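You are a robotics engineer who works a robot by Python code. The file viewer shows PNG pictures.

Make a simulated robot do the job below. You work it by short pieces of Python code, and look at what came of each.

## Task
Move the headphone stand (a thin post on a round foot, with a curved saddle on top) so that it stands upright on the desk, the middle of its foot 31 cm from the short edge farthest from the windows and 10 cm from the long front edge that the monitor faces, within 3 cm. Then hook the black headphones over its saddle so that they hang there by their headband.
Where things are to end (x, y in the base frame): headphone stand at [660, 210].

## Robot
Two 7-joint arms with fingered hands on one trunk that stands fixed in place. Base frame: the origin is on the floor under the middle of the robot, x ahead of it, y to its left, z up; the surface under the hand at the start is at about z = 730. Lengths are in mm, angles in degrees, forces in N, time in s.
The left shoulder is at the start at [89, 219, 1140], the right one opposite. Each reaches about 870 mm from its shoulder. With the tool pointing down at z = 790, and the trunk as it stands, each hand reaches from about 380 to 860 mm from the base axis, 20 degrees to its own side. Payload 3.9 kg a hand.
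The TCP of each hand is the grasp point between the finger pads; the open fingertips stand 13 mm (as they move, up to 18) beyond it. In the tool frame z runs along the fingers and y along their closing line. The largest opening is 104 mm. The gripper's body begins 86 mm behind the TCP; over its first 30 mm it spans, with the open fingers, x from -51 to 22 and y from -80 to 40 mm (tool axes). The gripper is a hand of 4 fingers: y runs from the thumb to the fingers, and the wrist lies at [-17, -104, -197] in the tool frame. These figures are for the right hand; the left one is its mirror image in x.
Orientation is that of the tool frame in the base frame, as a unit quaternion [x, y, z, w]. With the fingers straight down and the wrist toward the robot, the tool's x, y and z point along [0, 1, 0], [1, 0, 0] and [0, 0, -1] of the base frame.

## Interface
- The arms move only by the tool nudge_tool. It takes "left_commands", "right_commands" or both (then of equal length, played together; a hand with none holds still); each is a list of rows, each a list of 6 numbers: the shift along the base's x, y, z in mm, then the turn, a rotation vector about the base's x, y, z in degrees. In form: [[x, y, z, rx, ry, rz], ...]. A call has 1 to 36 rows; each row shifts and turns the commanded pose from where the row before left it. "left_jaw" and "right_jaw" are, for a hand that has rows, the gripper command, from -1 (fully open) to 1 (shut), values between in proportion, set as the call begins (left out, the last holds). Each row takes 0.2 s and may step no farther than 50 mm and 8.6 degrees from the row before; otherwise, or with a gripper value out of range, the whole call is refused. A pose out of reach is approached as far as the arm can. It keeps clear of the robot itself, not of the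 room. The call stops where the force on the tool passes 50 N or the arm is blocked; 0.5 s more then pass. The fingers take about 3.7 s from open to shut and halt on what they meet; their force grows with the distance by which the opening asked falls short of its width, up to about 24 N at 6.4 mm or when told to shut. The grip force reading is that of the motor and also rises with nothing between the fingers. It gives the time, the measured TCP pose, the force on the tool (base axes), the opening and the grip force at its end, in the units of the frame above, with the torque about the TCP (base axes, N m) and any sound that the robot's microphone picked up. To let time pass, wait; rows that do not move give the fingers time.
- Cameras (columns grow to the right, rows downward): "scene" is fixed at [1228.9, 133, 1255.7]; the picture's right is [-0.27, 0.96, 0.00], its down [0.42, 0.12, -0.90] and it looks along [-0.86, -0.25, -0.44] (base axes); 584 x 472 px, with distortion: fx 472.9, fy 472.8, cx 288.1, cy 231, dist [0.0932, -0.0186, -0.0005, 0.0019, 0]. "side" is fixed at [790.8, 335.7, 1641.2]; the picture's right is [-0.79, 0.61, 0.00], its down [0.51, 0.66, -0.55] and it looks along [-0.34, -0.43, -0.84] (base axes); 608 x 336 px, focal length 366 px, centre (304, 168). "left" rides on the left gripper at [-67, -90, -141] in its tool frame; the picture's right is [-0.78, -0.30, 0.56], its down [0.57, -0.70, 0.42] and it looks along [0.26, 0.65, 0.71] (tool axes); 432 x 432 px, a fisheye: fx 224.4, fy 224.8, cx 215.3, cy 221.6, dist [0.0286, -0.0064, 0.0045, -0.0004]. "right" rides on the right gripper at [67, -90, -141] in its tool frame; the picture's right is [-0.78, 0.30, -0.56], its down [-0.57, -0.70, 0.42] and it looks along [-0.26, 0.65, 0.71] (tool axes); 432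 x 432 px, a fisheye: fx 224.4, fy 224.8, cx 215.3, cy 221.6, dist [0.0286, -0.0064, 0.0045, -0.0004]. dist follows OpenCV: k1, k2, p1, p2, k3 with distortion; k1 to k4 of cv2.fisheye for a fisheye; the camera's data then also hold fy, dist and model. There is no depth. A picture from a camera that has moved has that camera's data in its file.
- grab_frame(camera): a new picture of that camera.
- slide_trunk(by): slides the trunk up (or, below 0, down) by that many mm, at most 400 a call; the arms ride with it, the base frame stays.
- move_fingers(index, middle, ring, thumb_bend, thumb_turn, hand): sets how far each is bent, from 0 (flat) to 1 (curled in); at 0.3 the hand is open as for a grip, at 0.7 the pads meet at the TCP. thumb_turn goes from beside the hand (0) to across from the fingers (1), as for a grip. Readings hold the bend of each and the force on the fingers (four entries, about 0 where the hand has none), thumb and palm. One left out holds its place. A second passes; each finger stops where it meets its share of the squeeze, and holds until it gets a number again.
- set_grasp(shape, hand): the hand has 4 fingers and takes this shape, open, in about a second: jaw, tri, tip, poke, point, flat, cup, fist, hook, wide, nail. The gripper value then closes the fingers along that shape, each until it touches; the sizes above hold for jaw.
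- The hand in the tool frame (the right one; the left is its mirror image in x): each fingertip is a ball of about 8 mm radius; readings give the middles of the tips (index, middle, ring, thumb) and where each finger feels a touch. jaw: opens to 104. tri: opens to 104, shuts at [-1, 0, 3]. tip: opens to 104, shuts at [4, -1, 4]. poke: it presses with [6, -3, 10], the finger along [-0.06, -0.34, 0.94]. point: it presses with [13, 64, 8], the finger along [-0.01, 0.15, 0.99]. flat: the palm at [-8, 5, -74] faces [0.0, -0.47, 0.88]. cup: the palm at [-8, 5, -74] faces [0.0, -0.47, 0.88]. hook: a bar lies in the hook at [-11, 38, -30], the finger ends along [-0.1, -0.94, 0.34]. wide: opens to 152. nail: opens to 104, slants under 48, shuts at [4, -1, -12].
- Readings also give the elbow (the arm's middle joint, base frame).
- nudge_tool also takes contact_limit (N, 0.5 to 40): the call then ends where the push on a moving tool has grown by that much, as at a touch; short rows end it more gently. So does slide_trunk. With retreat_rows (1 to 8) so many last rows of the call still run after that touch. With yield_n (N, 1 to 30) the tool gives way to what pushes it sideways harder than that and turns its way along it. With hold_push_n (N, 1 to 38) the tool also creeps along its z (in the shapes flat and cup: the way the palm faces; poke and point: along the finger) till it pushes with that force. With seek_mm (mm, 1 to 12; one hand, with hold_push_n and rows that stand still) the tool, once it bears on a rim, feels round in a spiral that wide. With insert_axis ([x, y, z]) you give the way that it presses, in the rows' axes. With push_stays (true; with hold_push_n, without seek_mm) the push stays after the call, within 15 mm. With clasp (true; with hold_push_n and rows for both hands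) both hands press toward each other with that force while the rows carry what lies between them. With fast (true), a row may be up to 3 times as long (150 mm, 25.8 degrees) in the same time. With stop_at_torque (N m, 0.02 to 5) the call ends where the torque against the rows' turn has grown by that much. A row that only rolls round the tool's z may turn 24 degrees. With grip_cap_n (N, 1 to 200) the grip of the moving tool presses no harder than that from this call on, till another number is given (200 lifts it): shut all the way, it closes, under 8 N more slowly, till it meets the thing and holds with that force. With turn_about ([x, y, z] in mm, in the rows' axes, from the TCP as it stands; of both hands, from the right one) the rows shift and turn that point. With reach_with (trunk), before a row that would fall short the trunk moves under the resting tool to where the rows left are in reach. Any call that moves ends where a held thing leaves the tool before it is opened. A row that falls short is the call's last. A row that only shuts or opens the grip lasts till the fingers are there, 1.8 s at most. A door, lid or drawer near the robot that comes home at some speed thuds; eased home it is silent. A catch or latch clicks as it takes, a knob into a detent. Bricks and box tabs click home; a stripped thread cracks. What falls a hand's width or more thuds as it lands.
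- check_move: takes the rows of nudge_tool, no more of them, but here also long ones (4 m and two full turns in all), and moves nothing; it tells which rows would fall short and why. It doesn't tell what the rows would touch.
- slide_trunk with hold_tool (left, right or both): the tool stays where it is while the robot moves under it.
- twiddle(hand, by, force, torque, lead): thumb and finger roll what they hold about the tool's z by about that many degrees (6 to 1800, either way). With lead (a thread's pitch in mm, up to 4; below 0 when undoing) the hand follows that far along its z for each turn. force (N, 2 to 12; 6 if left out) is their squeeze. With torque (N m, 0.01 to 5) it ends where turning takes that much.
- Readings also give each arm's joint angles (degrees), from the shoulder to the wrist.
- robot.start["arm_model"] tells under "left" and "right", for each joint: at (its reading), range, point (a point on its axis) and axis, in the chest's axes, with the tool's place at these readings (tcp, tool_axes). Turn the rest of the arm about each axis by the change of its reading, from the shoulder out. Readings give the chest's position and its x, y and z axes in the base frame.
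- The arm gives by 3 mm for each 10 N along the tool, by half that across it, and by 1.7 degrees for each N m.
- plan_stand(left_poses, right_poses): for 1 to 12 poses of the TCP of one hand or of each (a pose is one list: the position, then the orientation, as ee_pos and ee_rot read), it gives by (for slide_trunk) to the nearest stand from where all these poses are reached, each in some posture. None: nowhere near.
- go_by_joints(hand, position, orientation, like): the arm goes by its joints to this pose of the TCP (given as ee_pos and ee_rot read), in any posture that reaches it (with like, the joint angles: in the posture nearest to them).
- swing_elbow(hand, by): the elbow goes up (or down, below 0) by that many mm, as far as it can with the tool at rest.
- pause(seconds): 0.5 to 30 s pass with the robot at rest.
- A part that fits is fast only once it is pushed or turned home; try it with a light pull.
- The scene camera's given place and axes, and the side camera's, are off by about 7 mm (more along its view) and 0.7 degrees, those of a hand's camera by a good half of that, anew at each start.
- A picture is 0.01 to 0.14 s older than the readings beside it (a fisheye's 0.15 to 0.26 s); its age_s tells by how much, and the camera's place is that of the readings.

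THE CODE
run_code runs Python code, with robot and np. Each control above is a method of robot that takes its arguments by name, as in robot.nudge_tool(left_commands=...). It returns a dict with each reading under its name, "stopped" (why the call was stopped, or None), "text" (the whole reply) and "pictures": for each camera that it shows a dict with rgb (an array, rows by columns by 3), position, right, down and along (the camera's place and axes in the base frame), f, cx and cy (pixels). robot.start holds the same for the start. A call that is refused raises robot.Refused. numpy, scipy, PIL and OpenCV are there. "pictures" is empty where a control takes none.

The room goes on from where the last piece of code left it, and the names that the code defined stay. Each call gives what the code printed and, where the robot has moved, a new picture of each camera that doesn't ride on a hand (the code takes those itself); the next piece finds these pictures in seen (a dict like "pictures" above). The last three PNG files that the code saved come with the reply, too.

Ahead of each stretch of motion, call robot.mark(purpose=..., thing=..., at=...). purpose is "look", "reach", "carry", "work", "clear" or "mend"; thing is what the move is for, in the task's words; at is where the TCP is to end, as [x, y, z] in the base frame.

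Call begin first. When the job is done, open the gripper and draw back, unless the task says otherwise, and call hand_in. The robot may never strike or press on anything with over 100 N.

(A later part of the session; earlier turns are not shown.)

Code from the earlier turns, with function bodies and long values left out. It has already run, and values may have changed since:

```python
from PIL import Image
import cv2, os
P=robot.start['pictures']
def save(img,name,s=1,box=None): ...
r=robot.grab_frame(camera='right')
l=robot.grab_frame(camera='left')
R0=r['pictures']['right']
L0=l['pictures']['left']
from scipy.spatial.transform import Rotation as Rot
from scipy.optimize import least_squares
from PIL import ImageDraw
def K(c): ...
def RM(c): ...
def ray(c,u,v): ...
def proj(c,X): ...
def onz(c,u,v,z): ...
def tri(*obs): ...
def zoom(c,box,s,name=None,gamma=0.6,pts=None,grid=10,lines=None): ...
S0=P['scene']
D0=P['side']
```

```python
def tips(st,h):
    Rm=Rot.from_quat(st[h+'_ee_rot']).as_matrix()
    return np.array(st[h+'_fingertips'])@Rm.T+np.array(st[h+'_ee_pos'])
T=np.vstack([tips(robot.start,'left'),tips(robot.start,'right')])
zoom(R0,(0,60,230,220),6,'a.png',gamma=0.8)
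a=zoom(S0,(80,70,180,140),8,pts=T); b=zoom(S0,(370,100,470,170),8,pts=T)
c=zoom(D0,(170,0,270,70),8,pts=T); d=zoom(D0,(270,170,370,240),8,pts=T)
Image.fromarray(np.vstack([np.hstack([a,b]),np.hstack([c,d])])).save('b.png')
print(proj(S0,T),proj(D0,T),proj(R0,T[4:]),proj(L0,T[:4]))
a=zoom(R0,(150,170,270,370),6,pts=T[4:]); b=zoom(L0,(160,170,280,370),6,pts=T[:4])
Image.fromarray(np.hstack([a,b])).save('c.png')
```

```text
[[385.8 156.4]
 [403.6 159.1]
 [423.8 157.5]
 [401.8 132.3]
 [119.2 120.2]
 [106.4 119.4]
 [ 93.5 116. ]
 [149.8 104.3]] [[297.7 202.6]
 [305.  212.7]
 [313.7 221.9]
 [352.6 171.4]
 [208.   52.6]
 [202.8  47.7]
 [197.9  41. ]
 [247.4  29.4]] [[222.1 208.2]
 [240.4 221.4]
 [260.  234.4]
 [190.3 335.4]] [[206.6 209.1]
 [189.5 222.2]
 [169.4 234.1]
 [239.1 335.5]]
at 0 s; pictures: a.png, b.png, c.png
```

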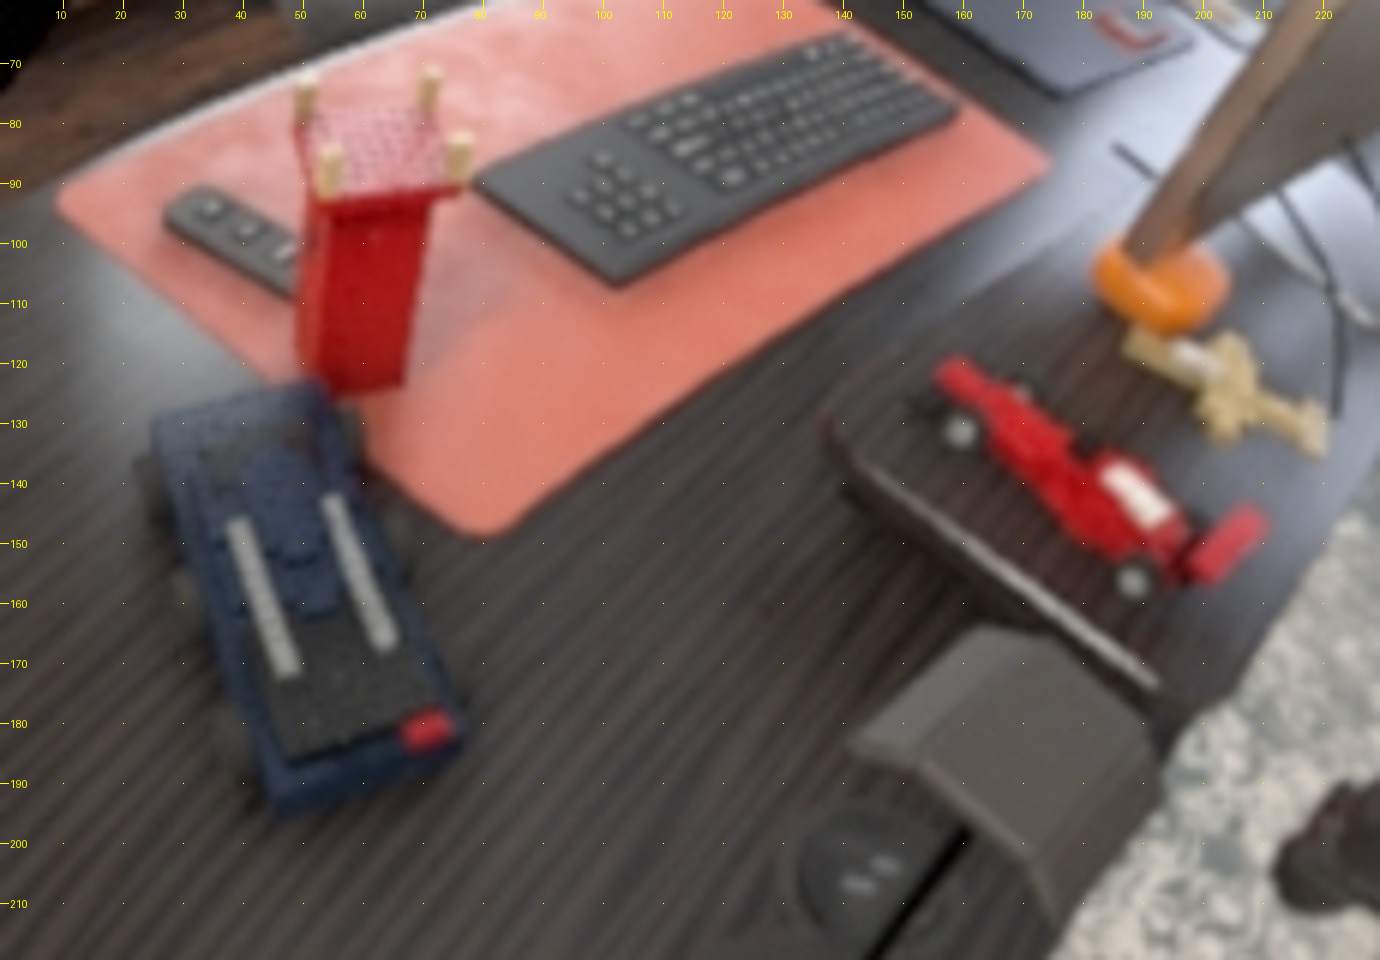

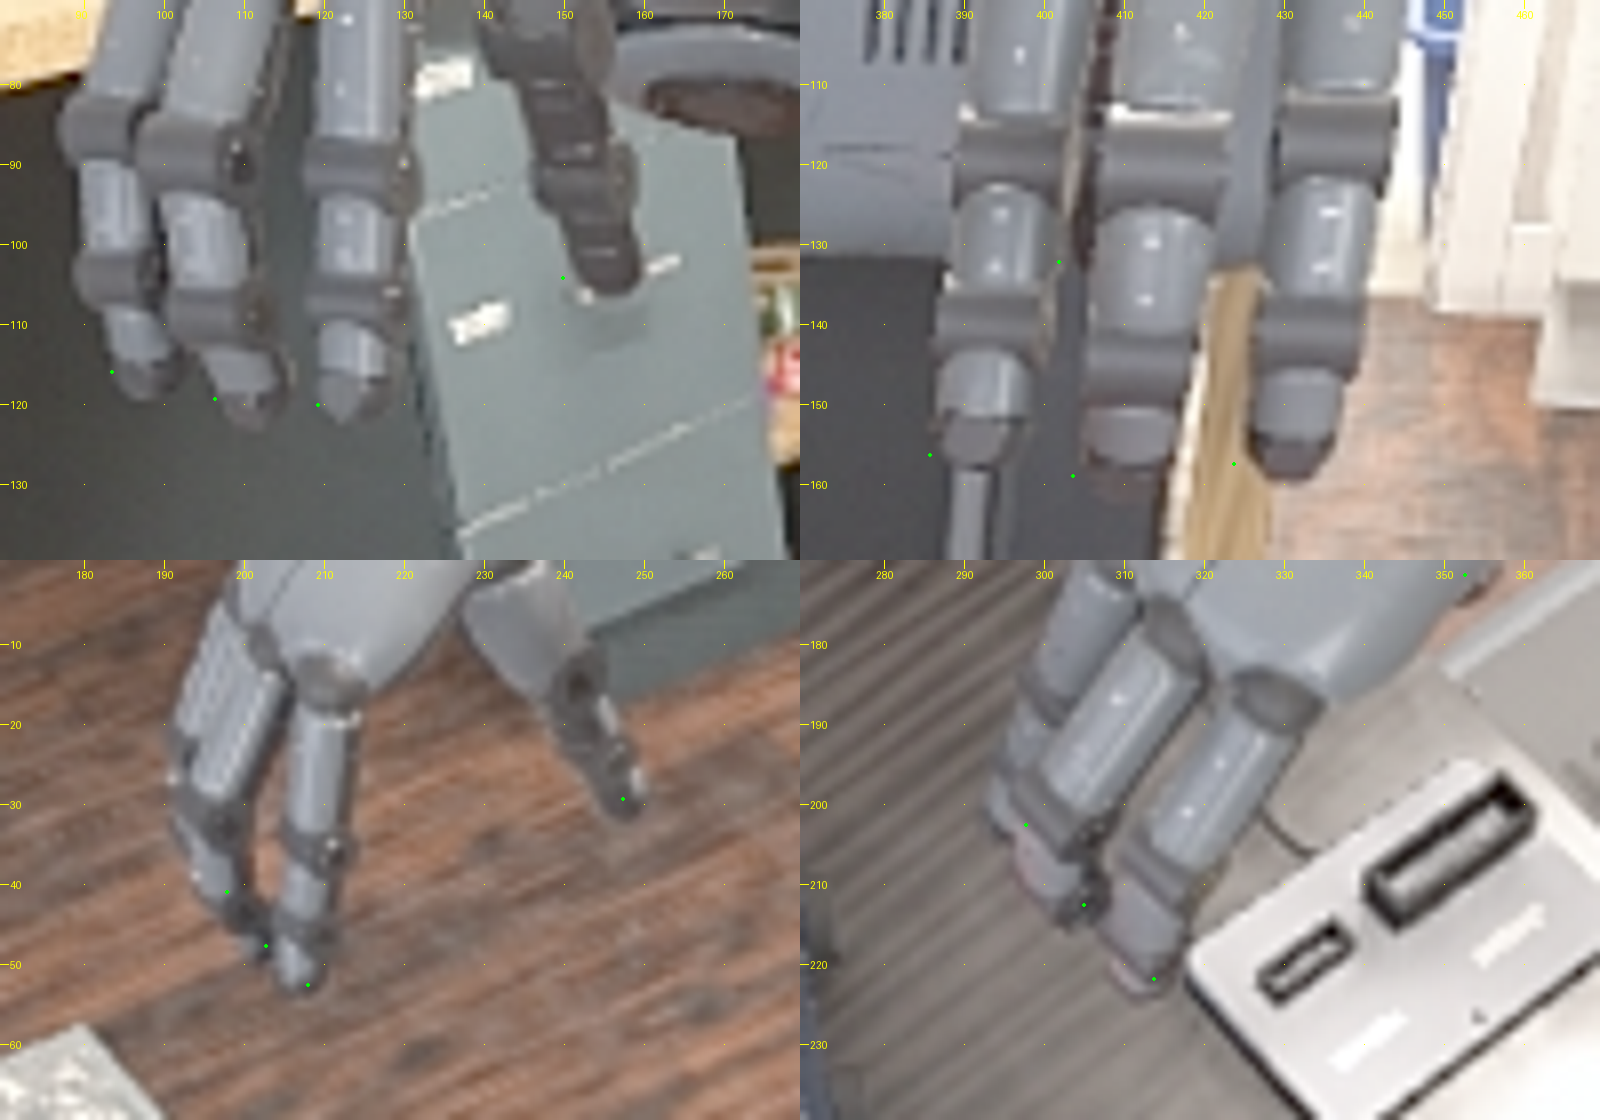

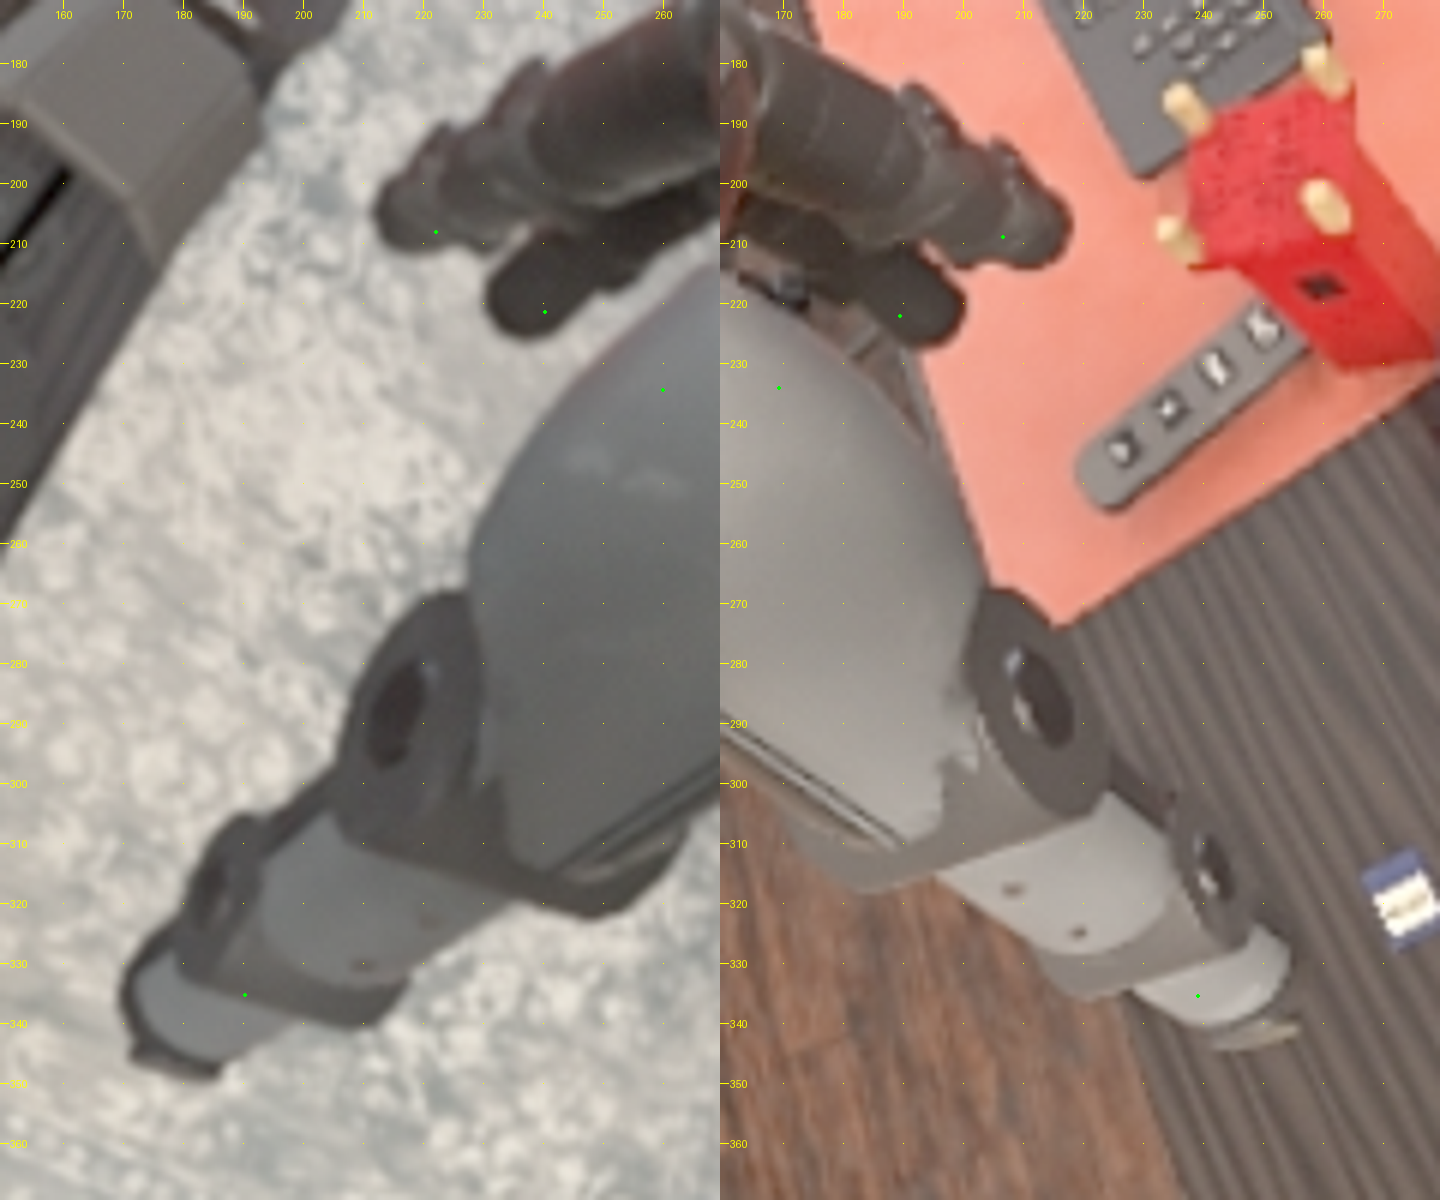

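```python
cams={'S':S0,'D':D0,'R':R0,'L':L0}
OBS={
'post':dict(S=(146.5,319.5),D=(210.3,163.7),R=(133.7,235.3),L=(424,169.3)),
'm1':dict(S=(132.3,351.3),D=(190.3,182.7),R=(142.5,207),L=(395,154.5)),
'm2':dict(S=(124,357.8),D=(184.6,184.8),R=(147,203.6),L=(391.5,150.3)),
'nA':dict(S=(446.3,285.5),D=(396.8,241.5),L=(301.7,403)),
'nB':dict(S=(484.3,287.5),D=(419.5,258.7),L=(273.7,418.7)),
'nC':dict(S=(494.5,309.7),D=(404,279.3),L=(257.3,392)),
'nD':dict(S=(453,307.3),D=(381.3,260.3),L=(283.7,376)),
'cw':dict(S=(405.3,339.3),D=(325,265.2),L=(292.2,310.2)),
'cb':dict(S=(434,344.8),D=(337,279.2),L=(274,320)),
'led':dict(S=(395,288.3),D=(354.3,226.5),L=(328.8,355.8)),
't1':dict(S=(347,328.5),D=(241.5,267.5),L=(259,202),R=(54.5,84.5)),
't2':dict(S=(317.8,350),D=(215,272.3),L=(258.7,179.3),R=(76.3,82.5)),
't3':dict(S=(384.5,349),D=(244,294.5),L=(234.5,207.5),R=(50.5,72.8)),
't4':dict(S=(355.7,373.5),D=(216.3,299.3),L=(236,185.7),R=(71.3,71.3)),
'rb':dict(D=(243.6,206),L=(367.3,211),R=(70.7,180.5),S=(246.5,327)),
's1':dict(D=(246.3,216.5),L=(351.7,214.2),R=(64,167.7)),
's2':dict(D=(249.8,245.3),L=(315.3,221.3),R=(54.7,142)),
's3':dict(D=(261.7,213.7),L=(355.3,232.2),R=(47.8,172)),
's4':dict(D=(266,242.5),L=(317.7,239.3),R=(39,146)),
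'grom':dict(S=(266.5,266.7),D=(303.5,156.3)),
}
KN=[('S',T[4],(123.5,118)),('S',T[5],(110.8,118.5)),('S',T[6],(97.5,115)),('S',T[7],(155.3,102)),
('S',T[0],(391.5,152.5)),('S',T[1],(410.5,155.5)),('S',T[2],(430.5,154)),
('D',T[4],(206.8,51)),('D',T[7],(247,29.3)),('D',T[2],(312,220)),
('R',T[4],(219.5,205)),('R',T[5],(237.5,219)),('L',T[0],(210.5,207.5)),('L',T[1],(193.5,220.5))]
def adj(c,p):
    c=dict(c);M=RM(c)
    U,_,Vt=np.linalg.svd(M);M=U@Vt
    c['position']=np.array(c['position'])+M.T@p[:3]
    M2=Rot.from_rotvec(np.radians(p[3:])).as_matrix()@M
    c['right'],c['down'],c['along']=M2
    return c
names=list(OBS)
X0=np.array([tri(*[(cams[k],*uv) for k,uv in OBS[n].items()])[0] for n in names])
def res(x):
    cs={k:adj(cams[k],x[6*i:6*i+6]) for i,k in enumerate('SDRL')}
    r=[]
    for i,k in enumerate('SDRL'):
        s=1 if k in 'SD' else .55
        r+=list(x[6*i:6*i+3]/(np.array([4,4,7])*s))+list(x[6*i+3:6*i+6]/(0.45*s))
    X=x[24:].reshape(-1,3)
    for n,Xi in zip(names,X):
        for k,uv in OBS[n].items(): r+=list((proj(cs[k],Xi)[0]-uv)/0.5)
        if n in('nA','nB','nC','nD','grom'): r.append((Xi[2]-730.5)/3)
    for k,Xi,uv in KN: r+=list((proj(cs[k],Xi)[0]-uv)/(2 if k in 'SD' else 5))
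    return np.array(r)
sol=least_squares(res,np.r_[np.zeros(24),X0.ravel()],loss='soft_l1')
CP={k:sol.x[6*i:6*i+6] for i,k in enumerate('SDRL')}
print({k:v.round(2).tolist() for k,v in CP.items()},sol.cost)
S,D,R,L=[adj(cams[k],CP[k]) for k in 'SDRL']
cs=dict(S=S,D=D,R=R,L=L)
LM={}
for n in names:
    X,e=tri(*[(cs[k],*uv) for k,uv in OBS[n].items()]);LM[n]=X;print(n,X,e)
print('saddle')
print('top +y,+x',tri((S,124.5,211.7),(D,184.7,122.3),(R,174.5,165.7)))
print('top +y,-x',tri((S,148.5,199),(D,206.8,113),(R,153,186.5)))
print('top -y,+x',tri((S,105.5,208.5),(D,178.5,111.5),(R,190.5,180)))
print('top -y,-x',tri((S,130,195.3),(D,200.5,102.8),(R,171,202)))
print('wing +y,+x',tri((S,135.5,220.5),(D,188.3,130.3),(R,162.5,163.7)))
print('wing +y,-x',tri((S,158,208),(D,210.8,120.3),(R,141,183)))
print('hp')
print(tri((S,201,189.7),(R,78.3,286.5)),tri((S,217.5,191.5),(R,55.5,272),(D,273.5,103.7)))
print(tri((S,206,185.5),(R,68.5,300.5)),tri((S,221.5,187),(R,47,286.5),(D,279,100.8)))
print('edges')
for uv in [(400,304),(370,327),(416,289.5)]: print(onz(D,*uv,730))
for uv in [(375,212),(400,234),(305,137)]: print(onz(D,*uv,730))
for uv in [(513,320),(420,276.5),(310,261.5)]: print(onz(S,*uv,730))
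```

```text
{'S': [0.74, -2.78, 4.48, 0.54, 0.75, -0.44], 'D': [-0.7, 1.06, -1.73, 0.08, -0.21, 0.09], 'R': [1.56, 1.14, 2.56, 0.11, -0.15, 0.08], 'L': [-3.26, 1.29, -5.68, 0.12, 0.05, -0.19]} 13.78234646576514
post [ 638.7 -308.5  739.2] [[0.2, 0.2], [0.3, -0.1], [0.3, -0.0], [-0.1, -0.2]]
m1 [ 717.8 -286.2  739.5] [[-0.3, -0.1], [0.0, -0.0], [0.1, -0.1], [0.0, 0.2]]
m2 [ 734.1 -290.3  739.2] [[-0.2, -0.1], [-0.0, -0.0], [-0.1, 0.0], [-0.1, 0.1]]
nA [372.6 200.1 730.6] [[-0.1, 0.3], [-0.0, -0.3], [-0.4, 0.1]]
nB [359.9 269.4 730.9] [[-0.2, 0.1], [0.3, -0.2], [-0.1, -0.3]]
nC [430.4 281.9 730.6] [[0.0, -0.0], [0.2, -0.0], [0.1, -0.2]]
nD [442. 212. 730.] [[0.2, -0.1], [-0.3, 0.2], [0.1, 0.3]]
cw [564.  134.6 733.7] [[-0.1, 0.1], [0.0, -0.1], [-0.2, 0.1]]
cb [564.1 180.1 733.9] [[0.0, -0.2], [-0.3, 0.2], [0.1, 0.2]]
led [441.5 106.  751.7] [[-0.1, -0.0], [0.0, 0.0], [-0.1, 0.1]]
t1 [743.4  62.9 877.2] [[-0.1, -0.4], [0.2, 0.2], [-0.1, -0.2], [0.1, 0.2]]
t2 [793.   37.  877.3] [[0.1, -0.1], [0.1, 0.0], [-0.1, -0.1], [0.1, 0.1]]
t3 [769.6 112.  877.1] [[0.1, 0.1], [-0.1, -0.2], [-0.1, 0.2], [0.1, -0.0]]
t4 [818.9  85.8 877.1] [[-0.0, 0.1], [-0.1, -0.2], [-0.1, 0.2], [0.1, -0.0]]
rb [ 641.7 -116.2  764.4] [[0.1, 0.1], [0.2, -0.4], [0.2, 0.1], [0.6, -0.0]]
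s1 [654.  -82.7 771. ] [[0.0, 0.1], [0.3, 0.2], [0.1, -0.2]]
s2 [691.1 -10.5 773.3] [[-0.4, 0.1], [0.2, 0.1], [-0.3, -0.1]]
s3 [617.8 -63.9 772.5] [[0.1, 0.1], [0.2, -0.3], [-0.1, 0.0]]
s4 [654.5   8.1 772.6] [[-0.2, 0.0], [-0.0, -0.2], [-0.4, 0.1]]
grom [ 401.1 -165.2  732.4] [[0.1, 0.1], [-0.1, -0.1]]
saddle
top +y,+x (array([ 665.7, -293.5,  962.3]), [[-0.2, 0.2], [-0.2, -0.3], [-0.6, -0.1]])
top +y,-x (array([ 607.3, -288.4,  959.6]), [[0.0, 0.4], [0.3, -0.1], [0.4, -0.3]])
top -y,+x (array([ 661.7, -329.6,  963.1]), [[-0.7, -0.6], [0.5, 0.6], [0.3, 0.0]])
top -y,-x (array([ 603.4, -324.1,  961.3]), [[0.1, 0.0], [0.7, 0.4], [1.4, -0.3]])
wing +y,+x (array([ 667.4, -276. ,  949.9]), [[-0.2, 0.6], [0.4, -0.3], [0.3, -0.4]])
wing +y,-x (array([ 609. , -271.2,  947.5]), [[0.6, -0.2], [0.2, 0.3], [1.0, 0.2]])
hp
(array([ 441.5, -280.9,  913.6]), [[-0.0, 0.0], [-0.1, -0.0]]) (array([ 439.1, -247.4,  914.2]), [[-0.3, -0.9], [0.3, 0.6], [0.1, 0.8]])
(array([ 419.6, -280. ,  914.3]), [[0.1, -0.0], [0.2, 0.0]]) (array([ 418.9, -248.2,  914.2]), [[-0.5, -0.1], [0.4, -0.4], [0.6, 0.1]])
edges
[481.3 317.  730. ]
[573.7 310.4 730. ]
[425.4 317.1 730. ]
[358.5 103.1 730. ]
[350.9 191.  730. ]
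[ 350.9 -221.9  730. ]
[452.7 309.4 730. ]
[350.1 149.9 730. ]
[350.9 -81.8 730. ]
at 0 s; pictures: none, as the robot has not moved
```

```python
def ortho(c,o,eu,ev,ur,vr,s=4,gamma=0.6):
    us=np.arange(ur[0],ur[1],1/s);vs=np.arange(vr[1],vr[0],-1/s)
    U,V=np.meshgrid(us,vs)
    X=np.array(o,float)+U[...,None]*np.array(eu)+V[...,None]*np.array(ev)
    p=proj(c,X.reshape(-1,3)).reshape(*U.shape,2).astype(np.float32)
    a=(255*(np.asarray(c['rgb'])/255.)**gamma).astype(np.uint8)
    im=Image.fromarray(cv2.remap(a,p[...,0],p[...,1],cv2.INTER_CUBIC));d=ImageDraw.Draw(im)
    for u in range(int(np.ceil(ur[0]/10)*10),int(ur[1]),10):
        if u%20==0:d.text(((u-ur[0])*s-8,2),str(u),fill='yellow')
        for v in range(int(np.ceil(vr[0]/10)*10),int(vr[1]),10):
            x,y=(u-ur[0])*s,(vr[1]-v)*s; d.rectangle([x,y,x+1,y+1],fill='yellow')
    for v in range(int(np.ceil(vr[0]/10)*10),int(vr[1]),10):
        if v%20==0:d.text((2,(vr[1]-v)*s-5),str(v),fill='yellow')
    return im
ortho(S,(430,0,0),(0,1,0),(0,0,1),(-370,-160),(710,940),5).save('a.png')
a=ortho(R,(0,0,913),(0,1,0),(1,0,0),(-370,-160),(370,490),5); b=ortho(R,(0,0,775),(0,1,0),(1,0,0),(-370,-160),(370,490),5)
Image.fromarray(np.vstack([a,b])).save('b.png')
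Image.fromarray(np.vstack([np.hstack([ortho(c,(0,0,z),(1,0,0),(0,1,0),(560,720),(-390,-230),3) for c in (S,D,R)]) for z in (961,738)])).save('c.png')
Q0=Rot.from_matrix(np.array([[0,1,0],[1,0,0],[0,0,-1.]]).T)
def ori(yaw,lean=0): return Rot.from_euler('z',yaw,degrees=True)*Rot.from_euler('y',-lean,degrees=True)*Q0
st=robot.start
def chk(h,poses,st):
    p=np.array(st[h+'_ee_pos']);q=Rot.from_quat(st[h+'_ee_rot']);rows=[]
    for P_,Q_ in poses:
        rows.append(list(np.array(P_)-p)+list((Q_*q.inv()).as_rotvec(degrees=True)));p=np.array(P_);q=Q_
    return robot.check_move(**{h+'_commands':np.array(rows).tolist()})['text']
for yaw in (-5,10,20,30):
  for lean in (0,15):
    print(yaw,lean,chk('right',[((635,-309,1010),ori(-5,lean)),((635,-309,957),ori(-5,lean)),((635,-309,1050),ori(-5,lean)),((660,210,1050),ori(yaw,lean)),((660,210,957),ori(yaw,lean))],st))
print(chk('left',[((480,430,1072),ori(0))],st))
```

```text
-5 0 right hand would fall short: row 4, 5 (row 4: the arm would meet the other arm; short by 215.0 mm and 0.0 degrees; another posture of the arm reaches the last pose; with reach_with the robot looks for a place from which the rows are in reach)
right fingertips at the last pose, as now bent (base frame): [[720.0, 218.0, 954.0], [719.0, 195.0, 953.0], [716.0, 171.0, 957.0], [600.0, 216.0, 956.0]]
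-5 15 right hand would fall short: row 4, 5 (row 4: the arm would meet the other arm; short by 215.0 mm and 0.0 degrees; another posture of the arm reaches the last pose; with reach_with the robot looks for a place from which the rows are in reach)
right fingertips at the last pose, as now bent (base frame): [[718.0, 218.0, 969.0], [718.0, 195.0, 969.0], [714.0, 171.0, 972.0], [602.0, 216.0, 940.0]]
10 0 right hand would fall short: row 4, 5 (row 4: the arm would meet the other arm; short by 196.0 mm and 5.0 degrees; the last pose is in reach with the trunk moved by 100.0 mm; with reach_with the robot looks for a place from which the rows are in reach)
right fingertips at the last pose, as now bent (base frame): [[716.0, 233.0, 954.0], [721.0, 211.0, 953.0], [724.0, 187.0, 957.0], [601.0, 200.0, 956.0]]
10 15 right hand would fall short: row 4, 5 (row 4: the arm would meet the other arm; short by 189.0 mm and 5.0 degrees; the last pose is in reach with the trunk moved by 50.0 mm; with reach_with the robot looks for a place from which the rows are in reach)
right fingertips at the last pose, as now bent (base frame): [[715.0, 233.0, 969.0], [720.0, 210.0, 969.0], [722.0, 186.0, 972.0], [603.0, 201.0, 940.0]]
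20 0 right hand would fall short: row 4, 5 (row 4: the arm would meet the other arm; short by 180.0 mm and 9.0 degrees; the last pose is in reach with the trunk moved by 150.0 mm; with reach_with the robot looks for a place from which the rows are in reach)
right fingertips at the last pose, as now bent (base frame): [[711.0, 242.0, 954.0], [720.0, 221.0, 953.0], [727.0, 198.0, 957.0], [603.0, 190.0, 956.0]]
20 15 right hand would fall short: row 4, 5 (row 4: the arm would meet the other arm; short by 169.0 mm and 8.0 degrees; the last pose is in reach with the trunk moved by 100.0 mm; with reach_with the robot looks for a place from which the rows are in reach)
right fingertips at the last pose, as now bent (base frame): [[710.0, 242.0, 969.0], [719.0, 221.0, 969.0], [725.0, 198.0, 972.0], [606.0, 191.0, 940.0]]
30 0 right hand would fall short: row 4, 5 (row 4: the arm would meet the other arm; short by 146.0 mm and 10.0 degrees; the last pose is in reach with the trunk moved by 150.0 mm; with reach_with the robot looks for a place from which the rows are in reach)
right fingertips at the last pose, as now bent (base frame): [[705.0, 251.0, 954.0], [717.0, 231.0, 953.0], [728.0, 210.0, 957.0], [608.0, 181.0, 956.0]]
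30 15 right hand would fall short: row 4, 5 (row 4: the arm would meet the other arm; short by 106.0 mm and 7.0 degrees; the last pose is in reach with the trunk moved by 100.0 mm; with reach_with the robot looks for a place from which the rows are in reach)
right fingertips at the last pose, as now bent (base frame): [[704.0, 250.0, 969.0], [716.0, 231.0, 969.0], [727.0, 209.0, 972.0], [610.0, 182.0, 940.0]]
left hand would fall short: row 1 (row 1: joint 7 at its end (1 is at the shoulder); short by 9.0 mm and 0.0 degrees; another posture of the arm reaches the last pose; with reach_with the robot looks for a place from which the rows are in reach)
left fingertips at the last pose, as now bent (base frame): [[538.0, 418.0, 1069.0], [539.0, 441.0, 1068.0], [539.0, 465.0, 1072.0], [419.0, 430.0, 1071.0]]
at 0 s; pictures: scene, side, a.png, b.png, c.png
```

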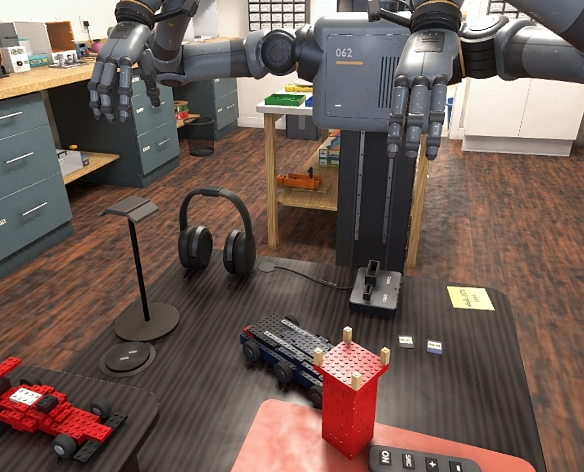

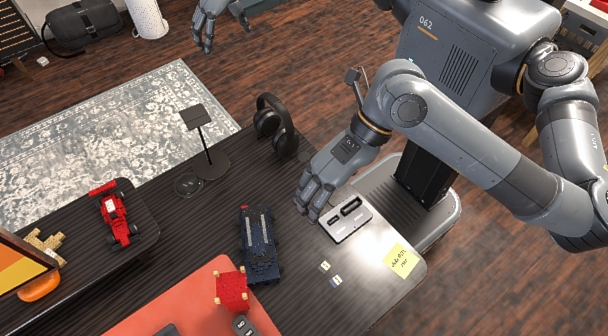

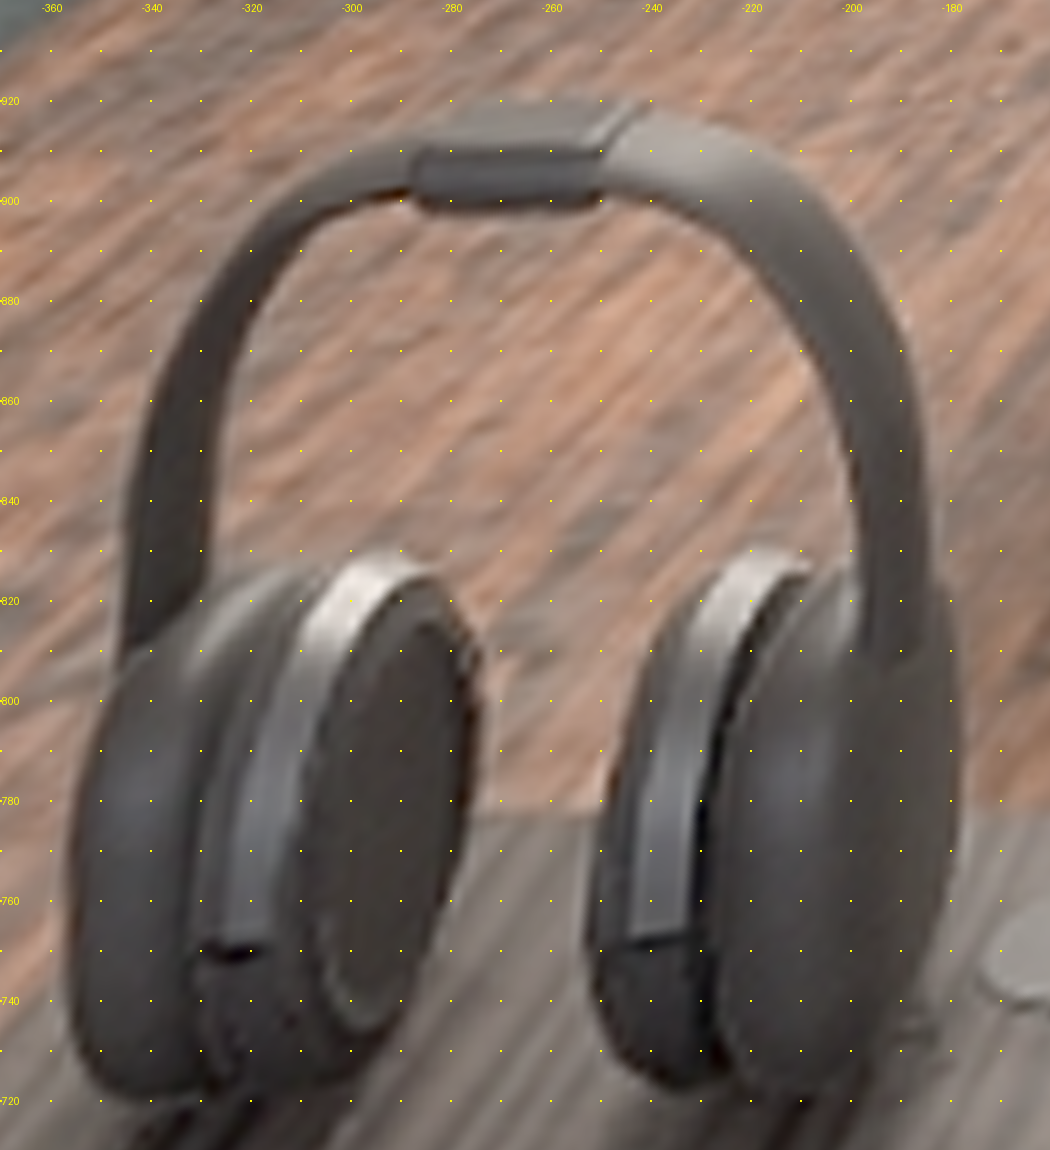

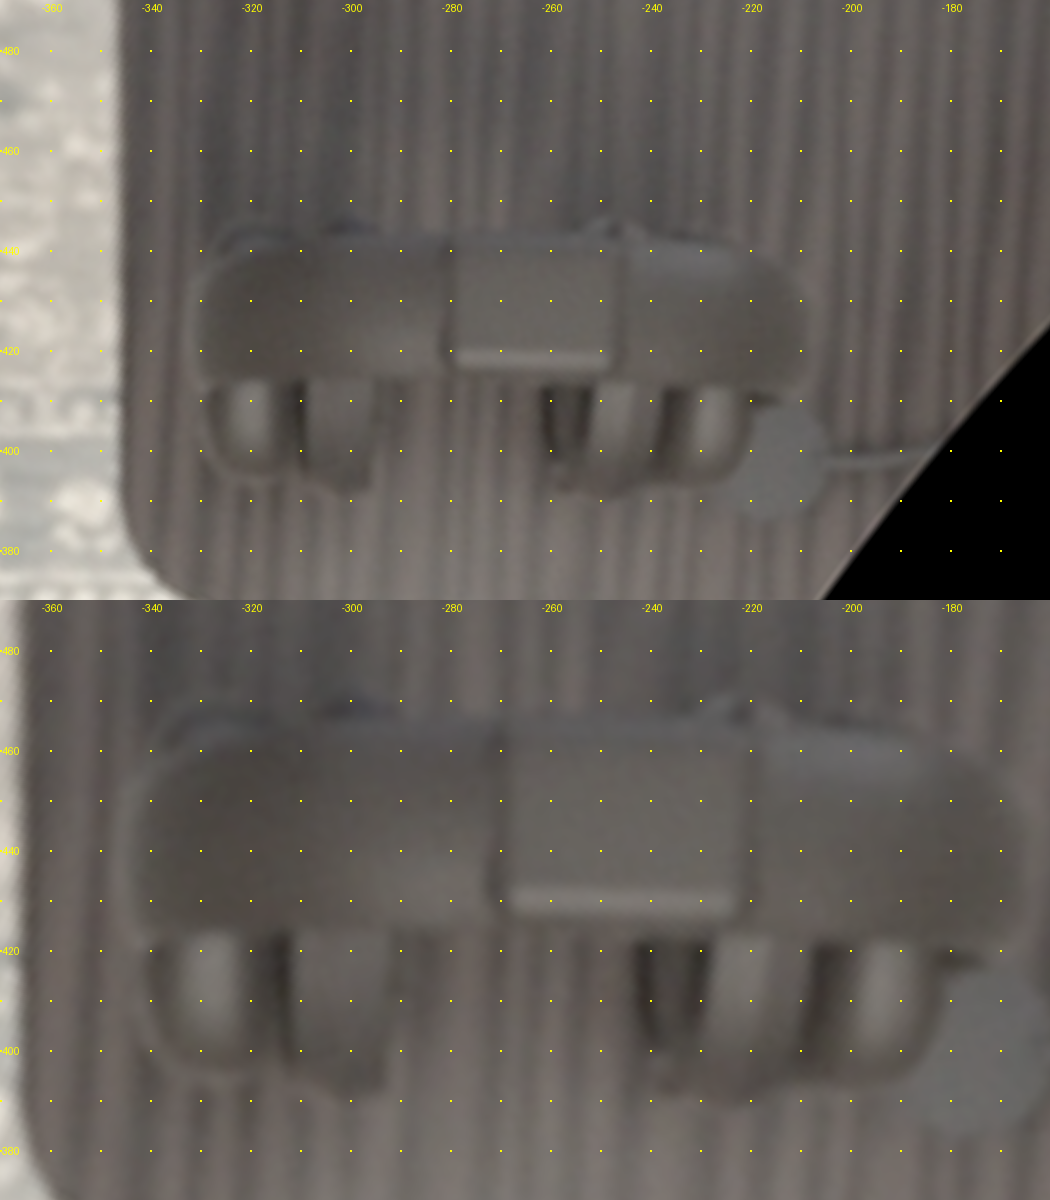

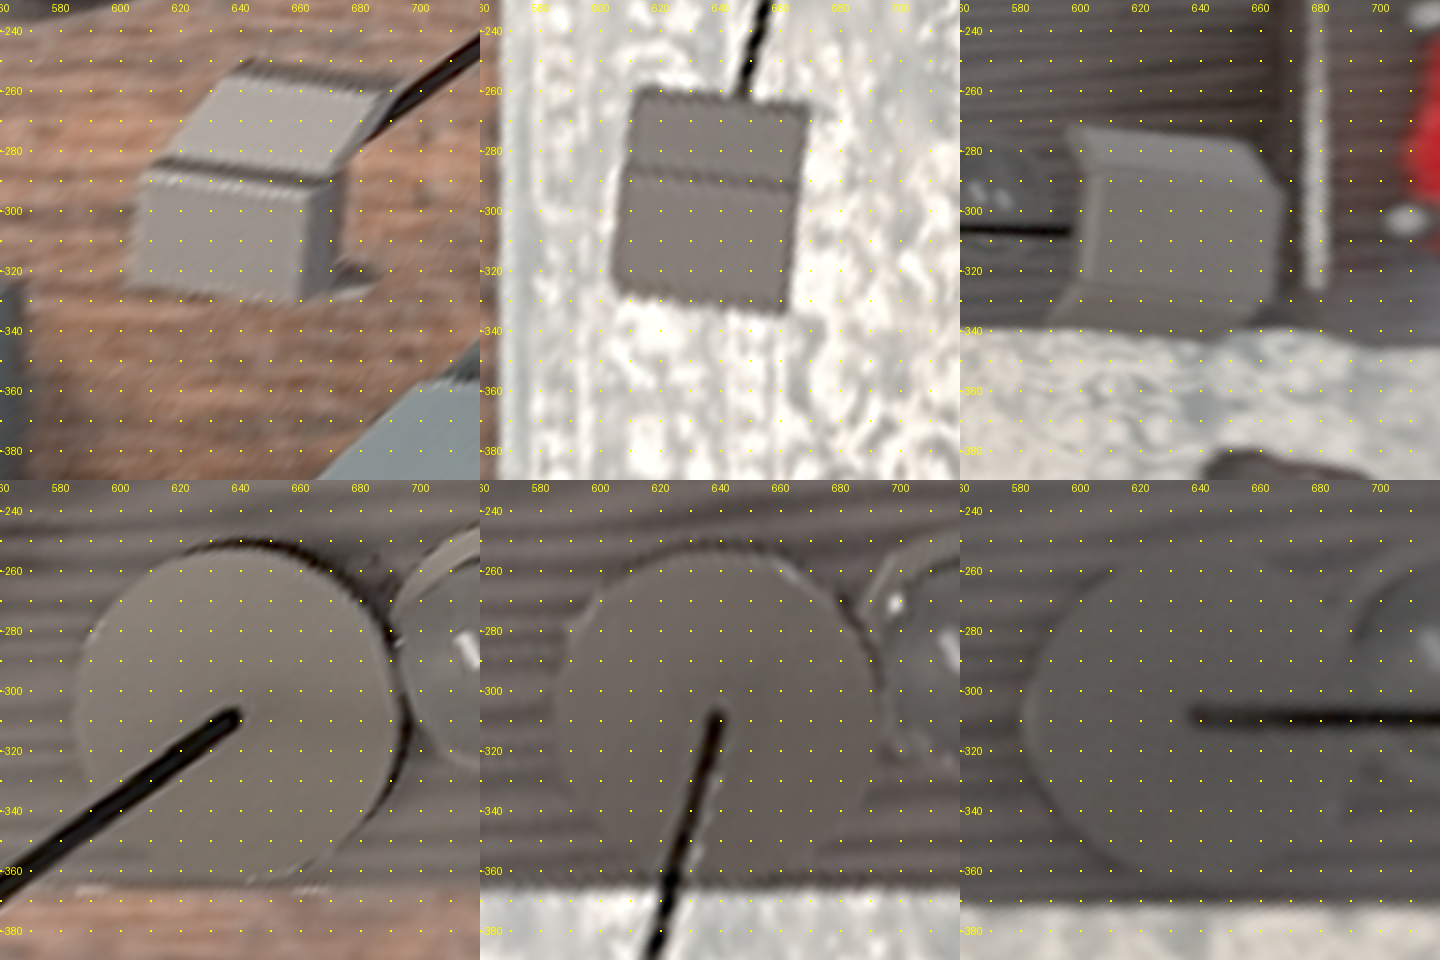

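```python
def rowsfor(h,poses,st):
    p=np.array(st[h+'_ee_pos']);q=Rot.from_quat(st[h+'_ee_rot']);rows=[]
    for P_,Q_ in poses:
        rows.append(list(np.array(P_)-p)+list((Q_*q.inv()).as_rotvec(degrees=True)));p=np.array(P_);q=Q_
    return np.array(rows).tolist()
def chk2(lp,rp,st):
    lp=lp+[lp[-1]]*(len(rp)-len(lp))
    t=robot.check_move(left_commands=rowsfor('left',lp,st),right_commands=rowsfor('right',rp,st))['text']
    return ' | '.join(x for x in t.split('\n') if 'fingertips' not in x)
LP=((490,450,1072),ori(25))
for yaw in (-5,10,20,30):
  for lean in (0,15):
    print(yaw,lean,chk2([LP],[((635,-309,1010),ori(-5,lean)),((635,-309,957),ori(-5,lean)),((635,-309,1050),ori(-5,lean)),((660,210,1040),ori(yaw,lean)),((660,210,957),ori(yaw,lean)),((660,210,1010),ori(yaw,lean)),((430,-264,970),ori(0,lean)),((430,-264,910),ori(0,lean)),((430,-264,1000),ori(0,lean)),((550,180,1000),ori(yaw,lean)),((660,210,1000),ori(yaw,lean))],st))
```

```text
-5 0 right hand would fall short: row 7, 8, 9, 10, 11 (row 7: joint 4, 6 at its end (1 is at the shoulder); short by 72.0 mm and 0.0 degrees; the last pose is in reach with the trunk moved by 150.0 mm; with reach_with the robot looks for a place from which the rows are in reach)
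-5 15 right hand would fall short: row 7, 8, 9, 10 (row 7: the arm would meet the robot's body; short by 89.0 mm and 0.0 degrees; another posture of the arm reaches the last pose; with reach_with the robot looks for a place from which the rows are in reach)
10 0 right hand would fall short: row 7, 8, 9, 10 (row 7: joint 4, 6 at its end (1 is at the shoulder); short by 71.0 mm and 1.0 degrees; the last pose is in reach with the trunk moved by 150.0 mm; with reach_with the robot looks for a place from which the rows are in reach)
10 15 right hand would fall short: row 7, 8, 9, 10 (row 7: the arm would meet the robot's body; short by 94.0 mm and 2.0 degrees; the last pose is in reach with the trunk moved by 100.0 mm; with reach_with the robot looks for a place from which the rows are in reach)
20 0 right hand would fall short: row 7, 8, 9, 10 (row 7: joint 4, 6 at its end (1 is at the shoulder); short by 69.0 mm and 3.0 degrees; the last pose is in reach with the trunk moved by 150.0 mm; with reach_with the robot looks for a place from which the rows are in reach)
20 15 right hand would fall short: row 7, 8, 9, 10 (row 7: the arm would meet the robot's body; short by 97.0 mm and 4.0 degrees; the last pose is in reach with the trunk moved by 100.0 mm; with reach_with the robot looks for a place from which the rows are in reach)
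30 0 right hand would fall short: row 7, 8, 9, 10 (row 7: joint 4, 6 at its end (1 is at the shoulder); short by 68.0 mm and 4.0 degrees; the last pose is in reach with the trunk moved by 200.0 mm; with reach_with the robot looks for a place from which the rows are in reach)
30 15 right hand would fall short: row 7, 8, 9, 10 (row 7: the arm would meet the robot's body; short by 101.0 mm and 5.0 degrees; the last pose is in reach with the trunk moved by 150.0 mm; with reach_with the robot looks for a place from which the rows are in reach)
at 0 s; pictures: scene, side
```

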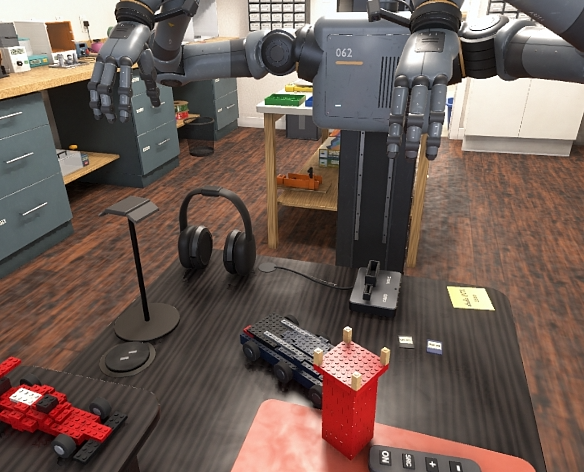

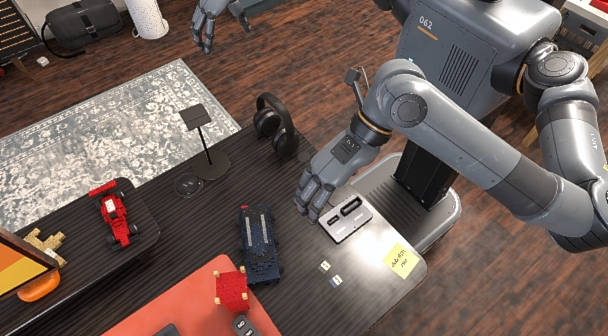

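```python
def pose(p,q): return list(map(float,p))+q.as_quat().tolist()
for yaw in (-5,10,20,30):
    r=robot.plan_stand(right_poses=[pose((635,-309,957),ori(-5)),pose((635,-309,1050),ori(-5)),pose((660,210,1040),ori(yaw)),pose((660,210,957),ori(yaw)),pose((430,-264,970),ori(0)),pose((430,-264,910),ori(0))])
    print(yaw,r['text'])
for z in (910,940,970,1000):
    print(z,robot.plan_stand(right_poses=[pose((430,-264,z),ori(0))])['text'])
AM=robot.start['arm_model']
def fk(h,q):
    m=AM[h];Rr=np.eye(3);t=np.zeros(3);pts=[]
    for i in range(7):
        a=np.array(m['axis'][i]);p=np.array(m['point'][i]);pts.append(Rr@p+t)
        Ri=Rot.from_rotvec(a*np.radians(q[i]-m['at'][i])).as_matrix()
        t=Rr@(p-Ri@p)+t;Rr=Rr@Ri
    return Rr@np.array(m['tcp'])+t,Rr@np.array(m['tool_axes']).T,np.array(pts)
def ik(h,p,Q,q0,cz,w=0.02):
    lo,hi=np.array(AM[h]['range']).T
    def f(q):
        t,Rr,_=fk(h,q)
        return np.r_[t+[0,0,cz]-p,5*(Rot.from_matrix(Rr)*Q.inv()).as_rotvec(degrees=True),w*(q-q0)]
    s=least_squares(f,np.clip(q0,lo+.1,hi-.1),bounds=(lo,hi))
    return s.x,np.linalg.norm(s.fun[:6]),fk(h,s.x)[2][3]+[0,0,cz]
q0=np.array(AM['right']['at'])
for dz in (0,100,150,200,250):
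    print(dz)
    for p,y in [((430,-264,910),0),((430,-264,960),0),((460,-230,980),3),((660,210,957),20),((660,210,957),30),((660,210,957),45)]:
        print('  ',p,y,*ik('right',np.array(p),ori(y),q0,1127+dz))
```

```text
-5 by: None
10 by: None
20 by: None
30 by: None
910 by: 0.0
940 by: 0.0
970 by: 0.0
1000 by: 0.0
0
   (430, -264, 910) 0 [   2.5   -0.9    0.   144.    -1.2 -109.4   -0.3] 0.11964103969652996 [ 112.4 -218.1  839.5]
   (430, -264, 960) 0 [-66.  105.8  60.9 144.   63.6 -54.6  65.6] 20.189660767057955 [  74.3 -497.8 1219.1]
   (460, -230, 980) 3 [  15.6   30.4   -4.5  144.    28.2 -114.1   30.9] 0.08415243029030978 [ 179.9 -361.7  894.9]
   (660, 210, 957) 20 [ 78.8  -5.  -48.5  52.5  33.1 -74.5  44.7] 0.03526482237559571 [ 348.1 -103.2 1074.9]
   (660, 210, 957) 30 [ 77.8  -3.6 -46.6  54.   37.4 -71.6  33.4] 0.03429881298365293 [ 350.9 -111.6 1072.3]
   (660, 210, 957) 45 [ 78.   -2.7 -43.2  52.4  46.1 -68.5  14.5] 0.03863796292102899 [ 353.5 -115.8 1075.6]
100
   (430, -264, 910) 0 [-15.7  60.5 -16.5 141.2  20.  -68.1  50.3] 0.01604264681678962 [  33.3 -470.1 1078.3]
   (430, -264, 960) 0 [-10.7  24.8  -6.5 144.   13.5 -92.1  21.3] 0.10192254035949065 [  41.8 -341.3  963.1]
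   (460, -230, 980) 3 [  1.3  65.1 -18.  143.6  32.9 -77.8  53.1] 0.013621887288541894 [ 103.3 -481.3 1097.9]
   (660, 210, 957) 20 [ 70.3  -8.7 -52.5  46.6  26.7 -64.6  45.7] 0.04066314409307046 [ 330.5  -98.  1132.4]
   (660, 210, 957) 30 [ 69.3  -7.2 -50.3  48.3  31.3 -61.8  33.3] 0.03885974384820475 [ 333.3 -106.4 1129.8]
   (660, 210, 957) 45 [ 70.1  -6.3 -46.8  46.8  41.5 -58.8  12.5] 0.04433103303579927 [ 337.2 -110.1 1134.9]
150
   (430, -264, 910) 0 [-17.1  54.  -21.3 134.8  12.6 -63.2  47.5] 0.017218958143561024 [  20.4 -449.6 1101.5]
   (430, -264, 960) 0 [-15.7  60.5 -16.5 141.2  20.  -68.1  50.3] 0.016042644616247527 [  33.3 -470.1 1128.3]
   (460, -230, 980) 3 [ -2.7  59.2 -22.9 139.2  23.4 -73.5  50.4] 0.014855915747487427 [  85.9 -465.8 1118.3]
   (660, 210, 957) 20 [ 68.1 -11.7 -54.8  39.2  25.1 -57.7  46.1] 0.05404221309866437 [ 319.1  -87.2 1171. ]
   (660, 210, 957) 30 [ 67.1 -10.2 -52.2  41.2  29.7 -55.   32.8] 0.05047276064123439 [ 322.3  -95.8 1168.1]
   (660, 210, 957) 45 [ 68.3  -9.4 -48.4  39.3  41.2 -52.1  10.3] 0.0609750566115241 [ 327.1  -98.  1175.3]
200
   (430, -264, 910) 0 [-18.1  47.5 -24.3 127.2   6.9 -57.8  44.8] 0.018241776123650976 [  10.1 -426.5 1127.9]
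   (430, -264, 960) 0 [-17.1  54.  -21.3 134.8  12.6 -63.2  47.5] 0.017218958143561024 [  20.4 -449.6 1151.5]
   (460, -230, 980) 3 [ -5.9  53.4 -26.6 133.4  15.8 -68.5  47.8] 0.015834693239022132 [  69.4 -447.7 1142.9]
   (660, 210, 957) 20 [ 70.1 -16.4 -63.8  25.6  32.3 -47.1  47.6] 0.14103746408981385 [ 306.3  -64.1 1224.7]
   (660, 210, 957) 30 [ 68.5 -14.8 -57.9  28.1  34.3 -45.1  32.4] 0.11338591476506998 [ 310.5  -73.4 1220.7]
   (660, 210, 957) 45 [ 72.6 -13.9 -59.9  24.1  55.2 -40.8   7. ] 0.26235348604755876 [ 317.3  -71.5 1236.7]
250
   (430, -264, 910) 0 [-18.5  41.  -25.9 118.7   2.4 -51.8  42. ] 0.019449892428061676 [   3.  -400.9 1156.6]
   (430, -264, 960) 0 [-18.1  47.5 -24.3 127.2   6.9 -57.8  44.8] 0.018241776123650976 [  10.1 -426.5 1177.9]
   (460, -230, 980) 3 [ -8.4  47.7 -29.1 126.5   9.7 -62.8  45.3] 0.016756360038558703 [  55.3 -427.3 1170.9]
   (660, 210, 957) 20 [  79.6  -19.  -122.8   20.7   85.9  -31.    59.2] 9.15851315746737 [ 302.2  -52.1 1284. ]
   (660, 210, 957) 30 [  78.3  -17.  -113.7   20.8   86.1  -28.1   41.8] 8.281795770005585 [ 306.9  -58.4 1283.7]
   (660, 210, 957) 45 [ 76.2 -14.2 -95.9  20.9  88.1 -28.2  10.7] 12.670502831925377 [ 313.6  -67.4 1284.5]
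at 0 s; pictures: scene, side
```

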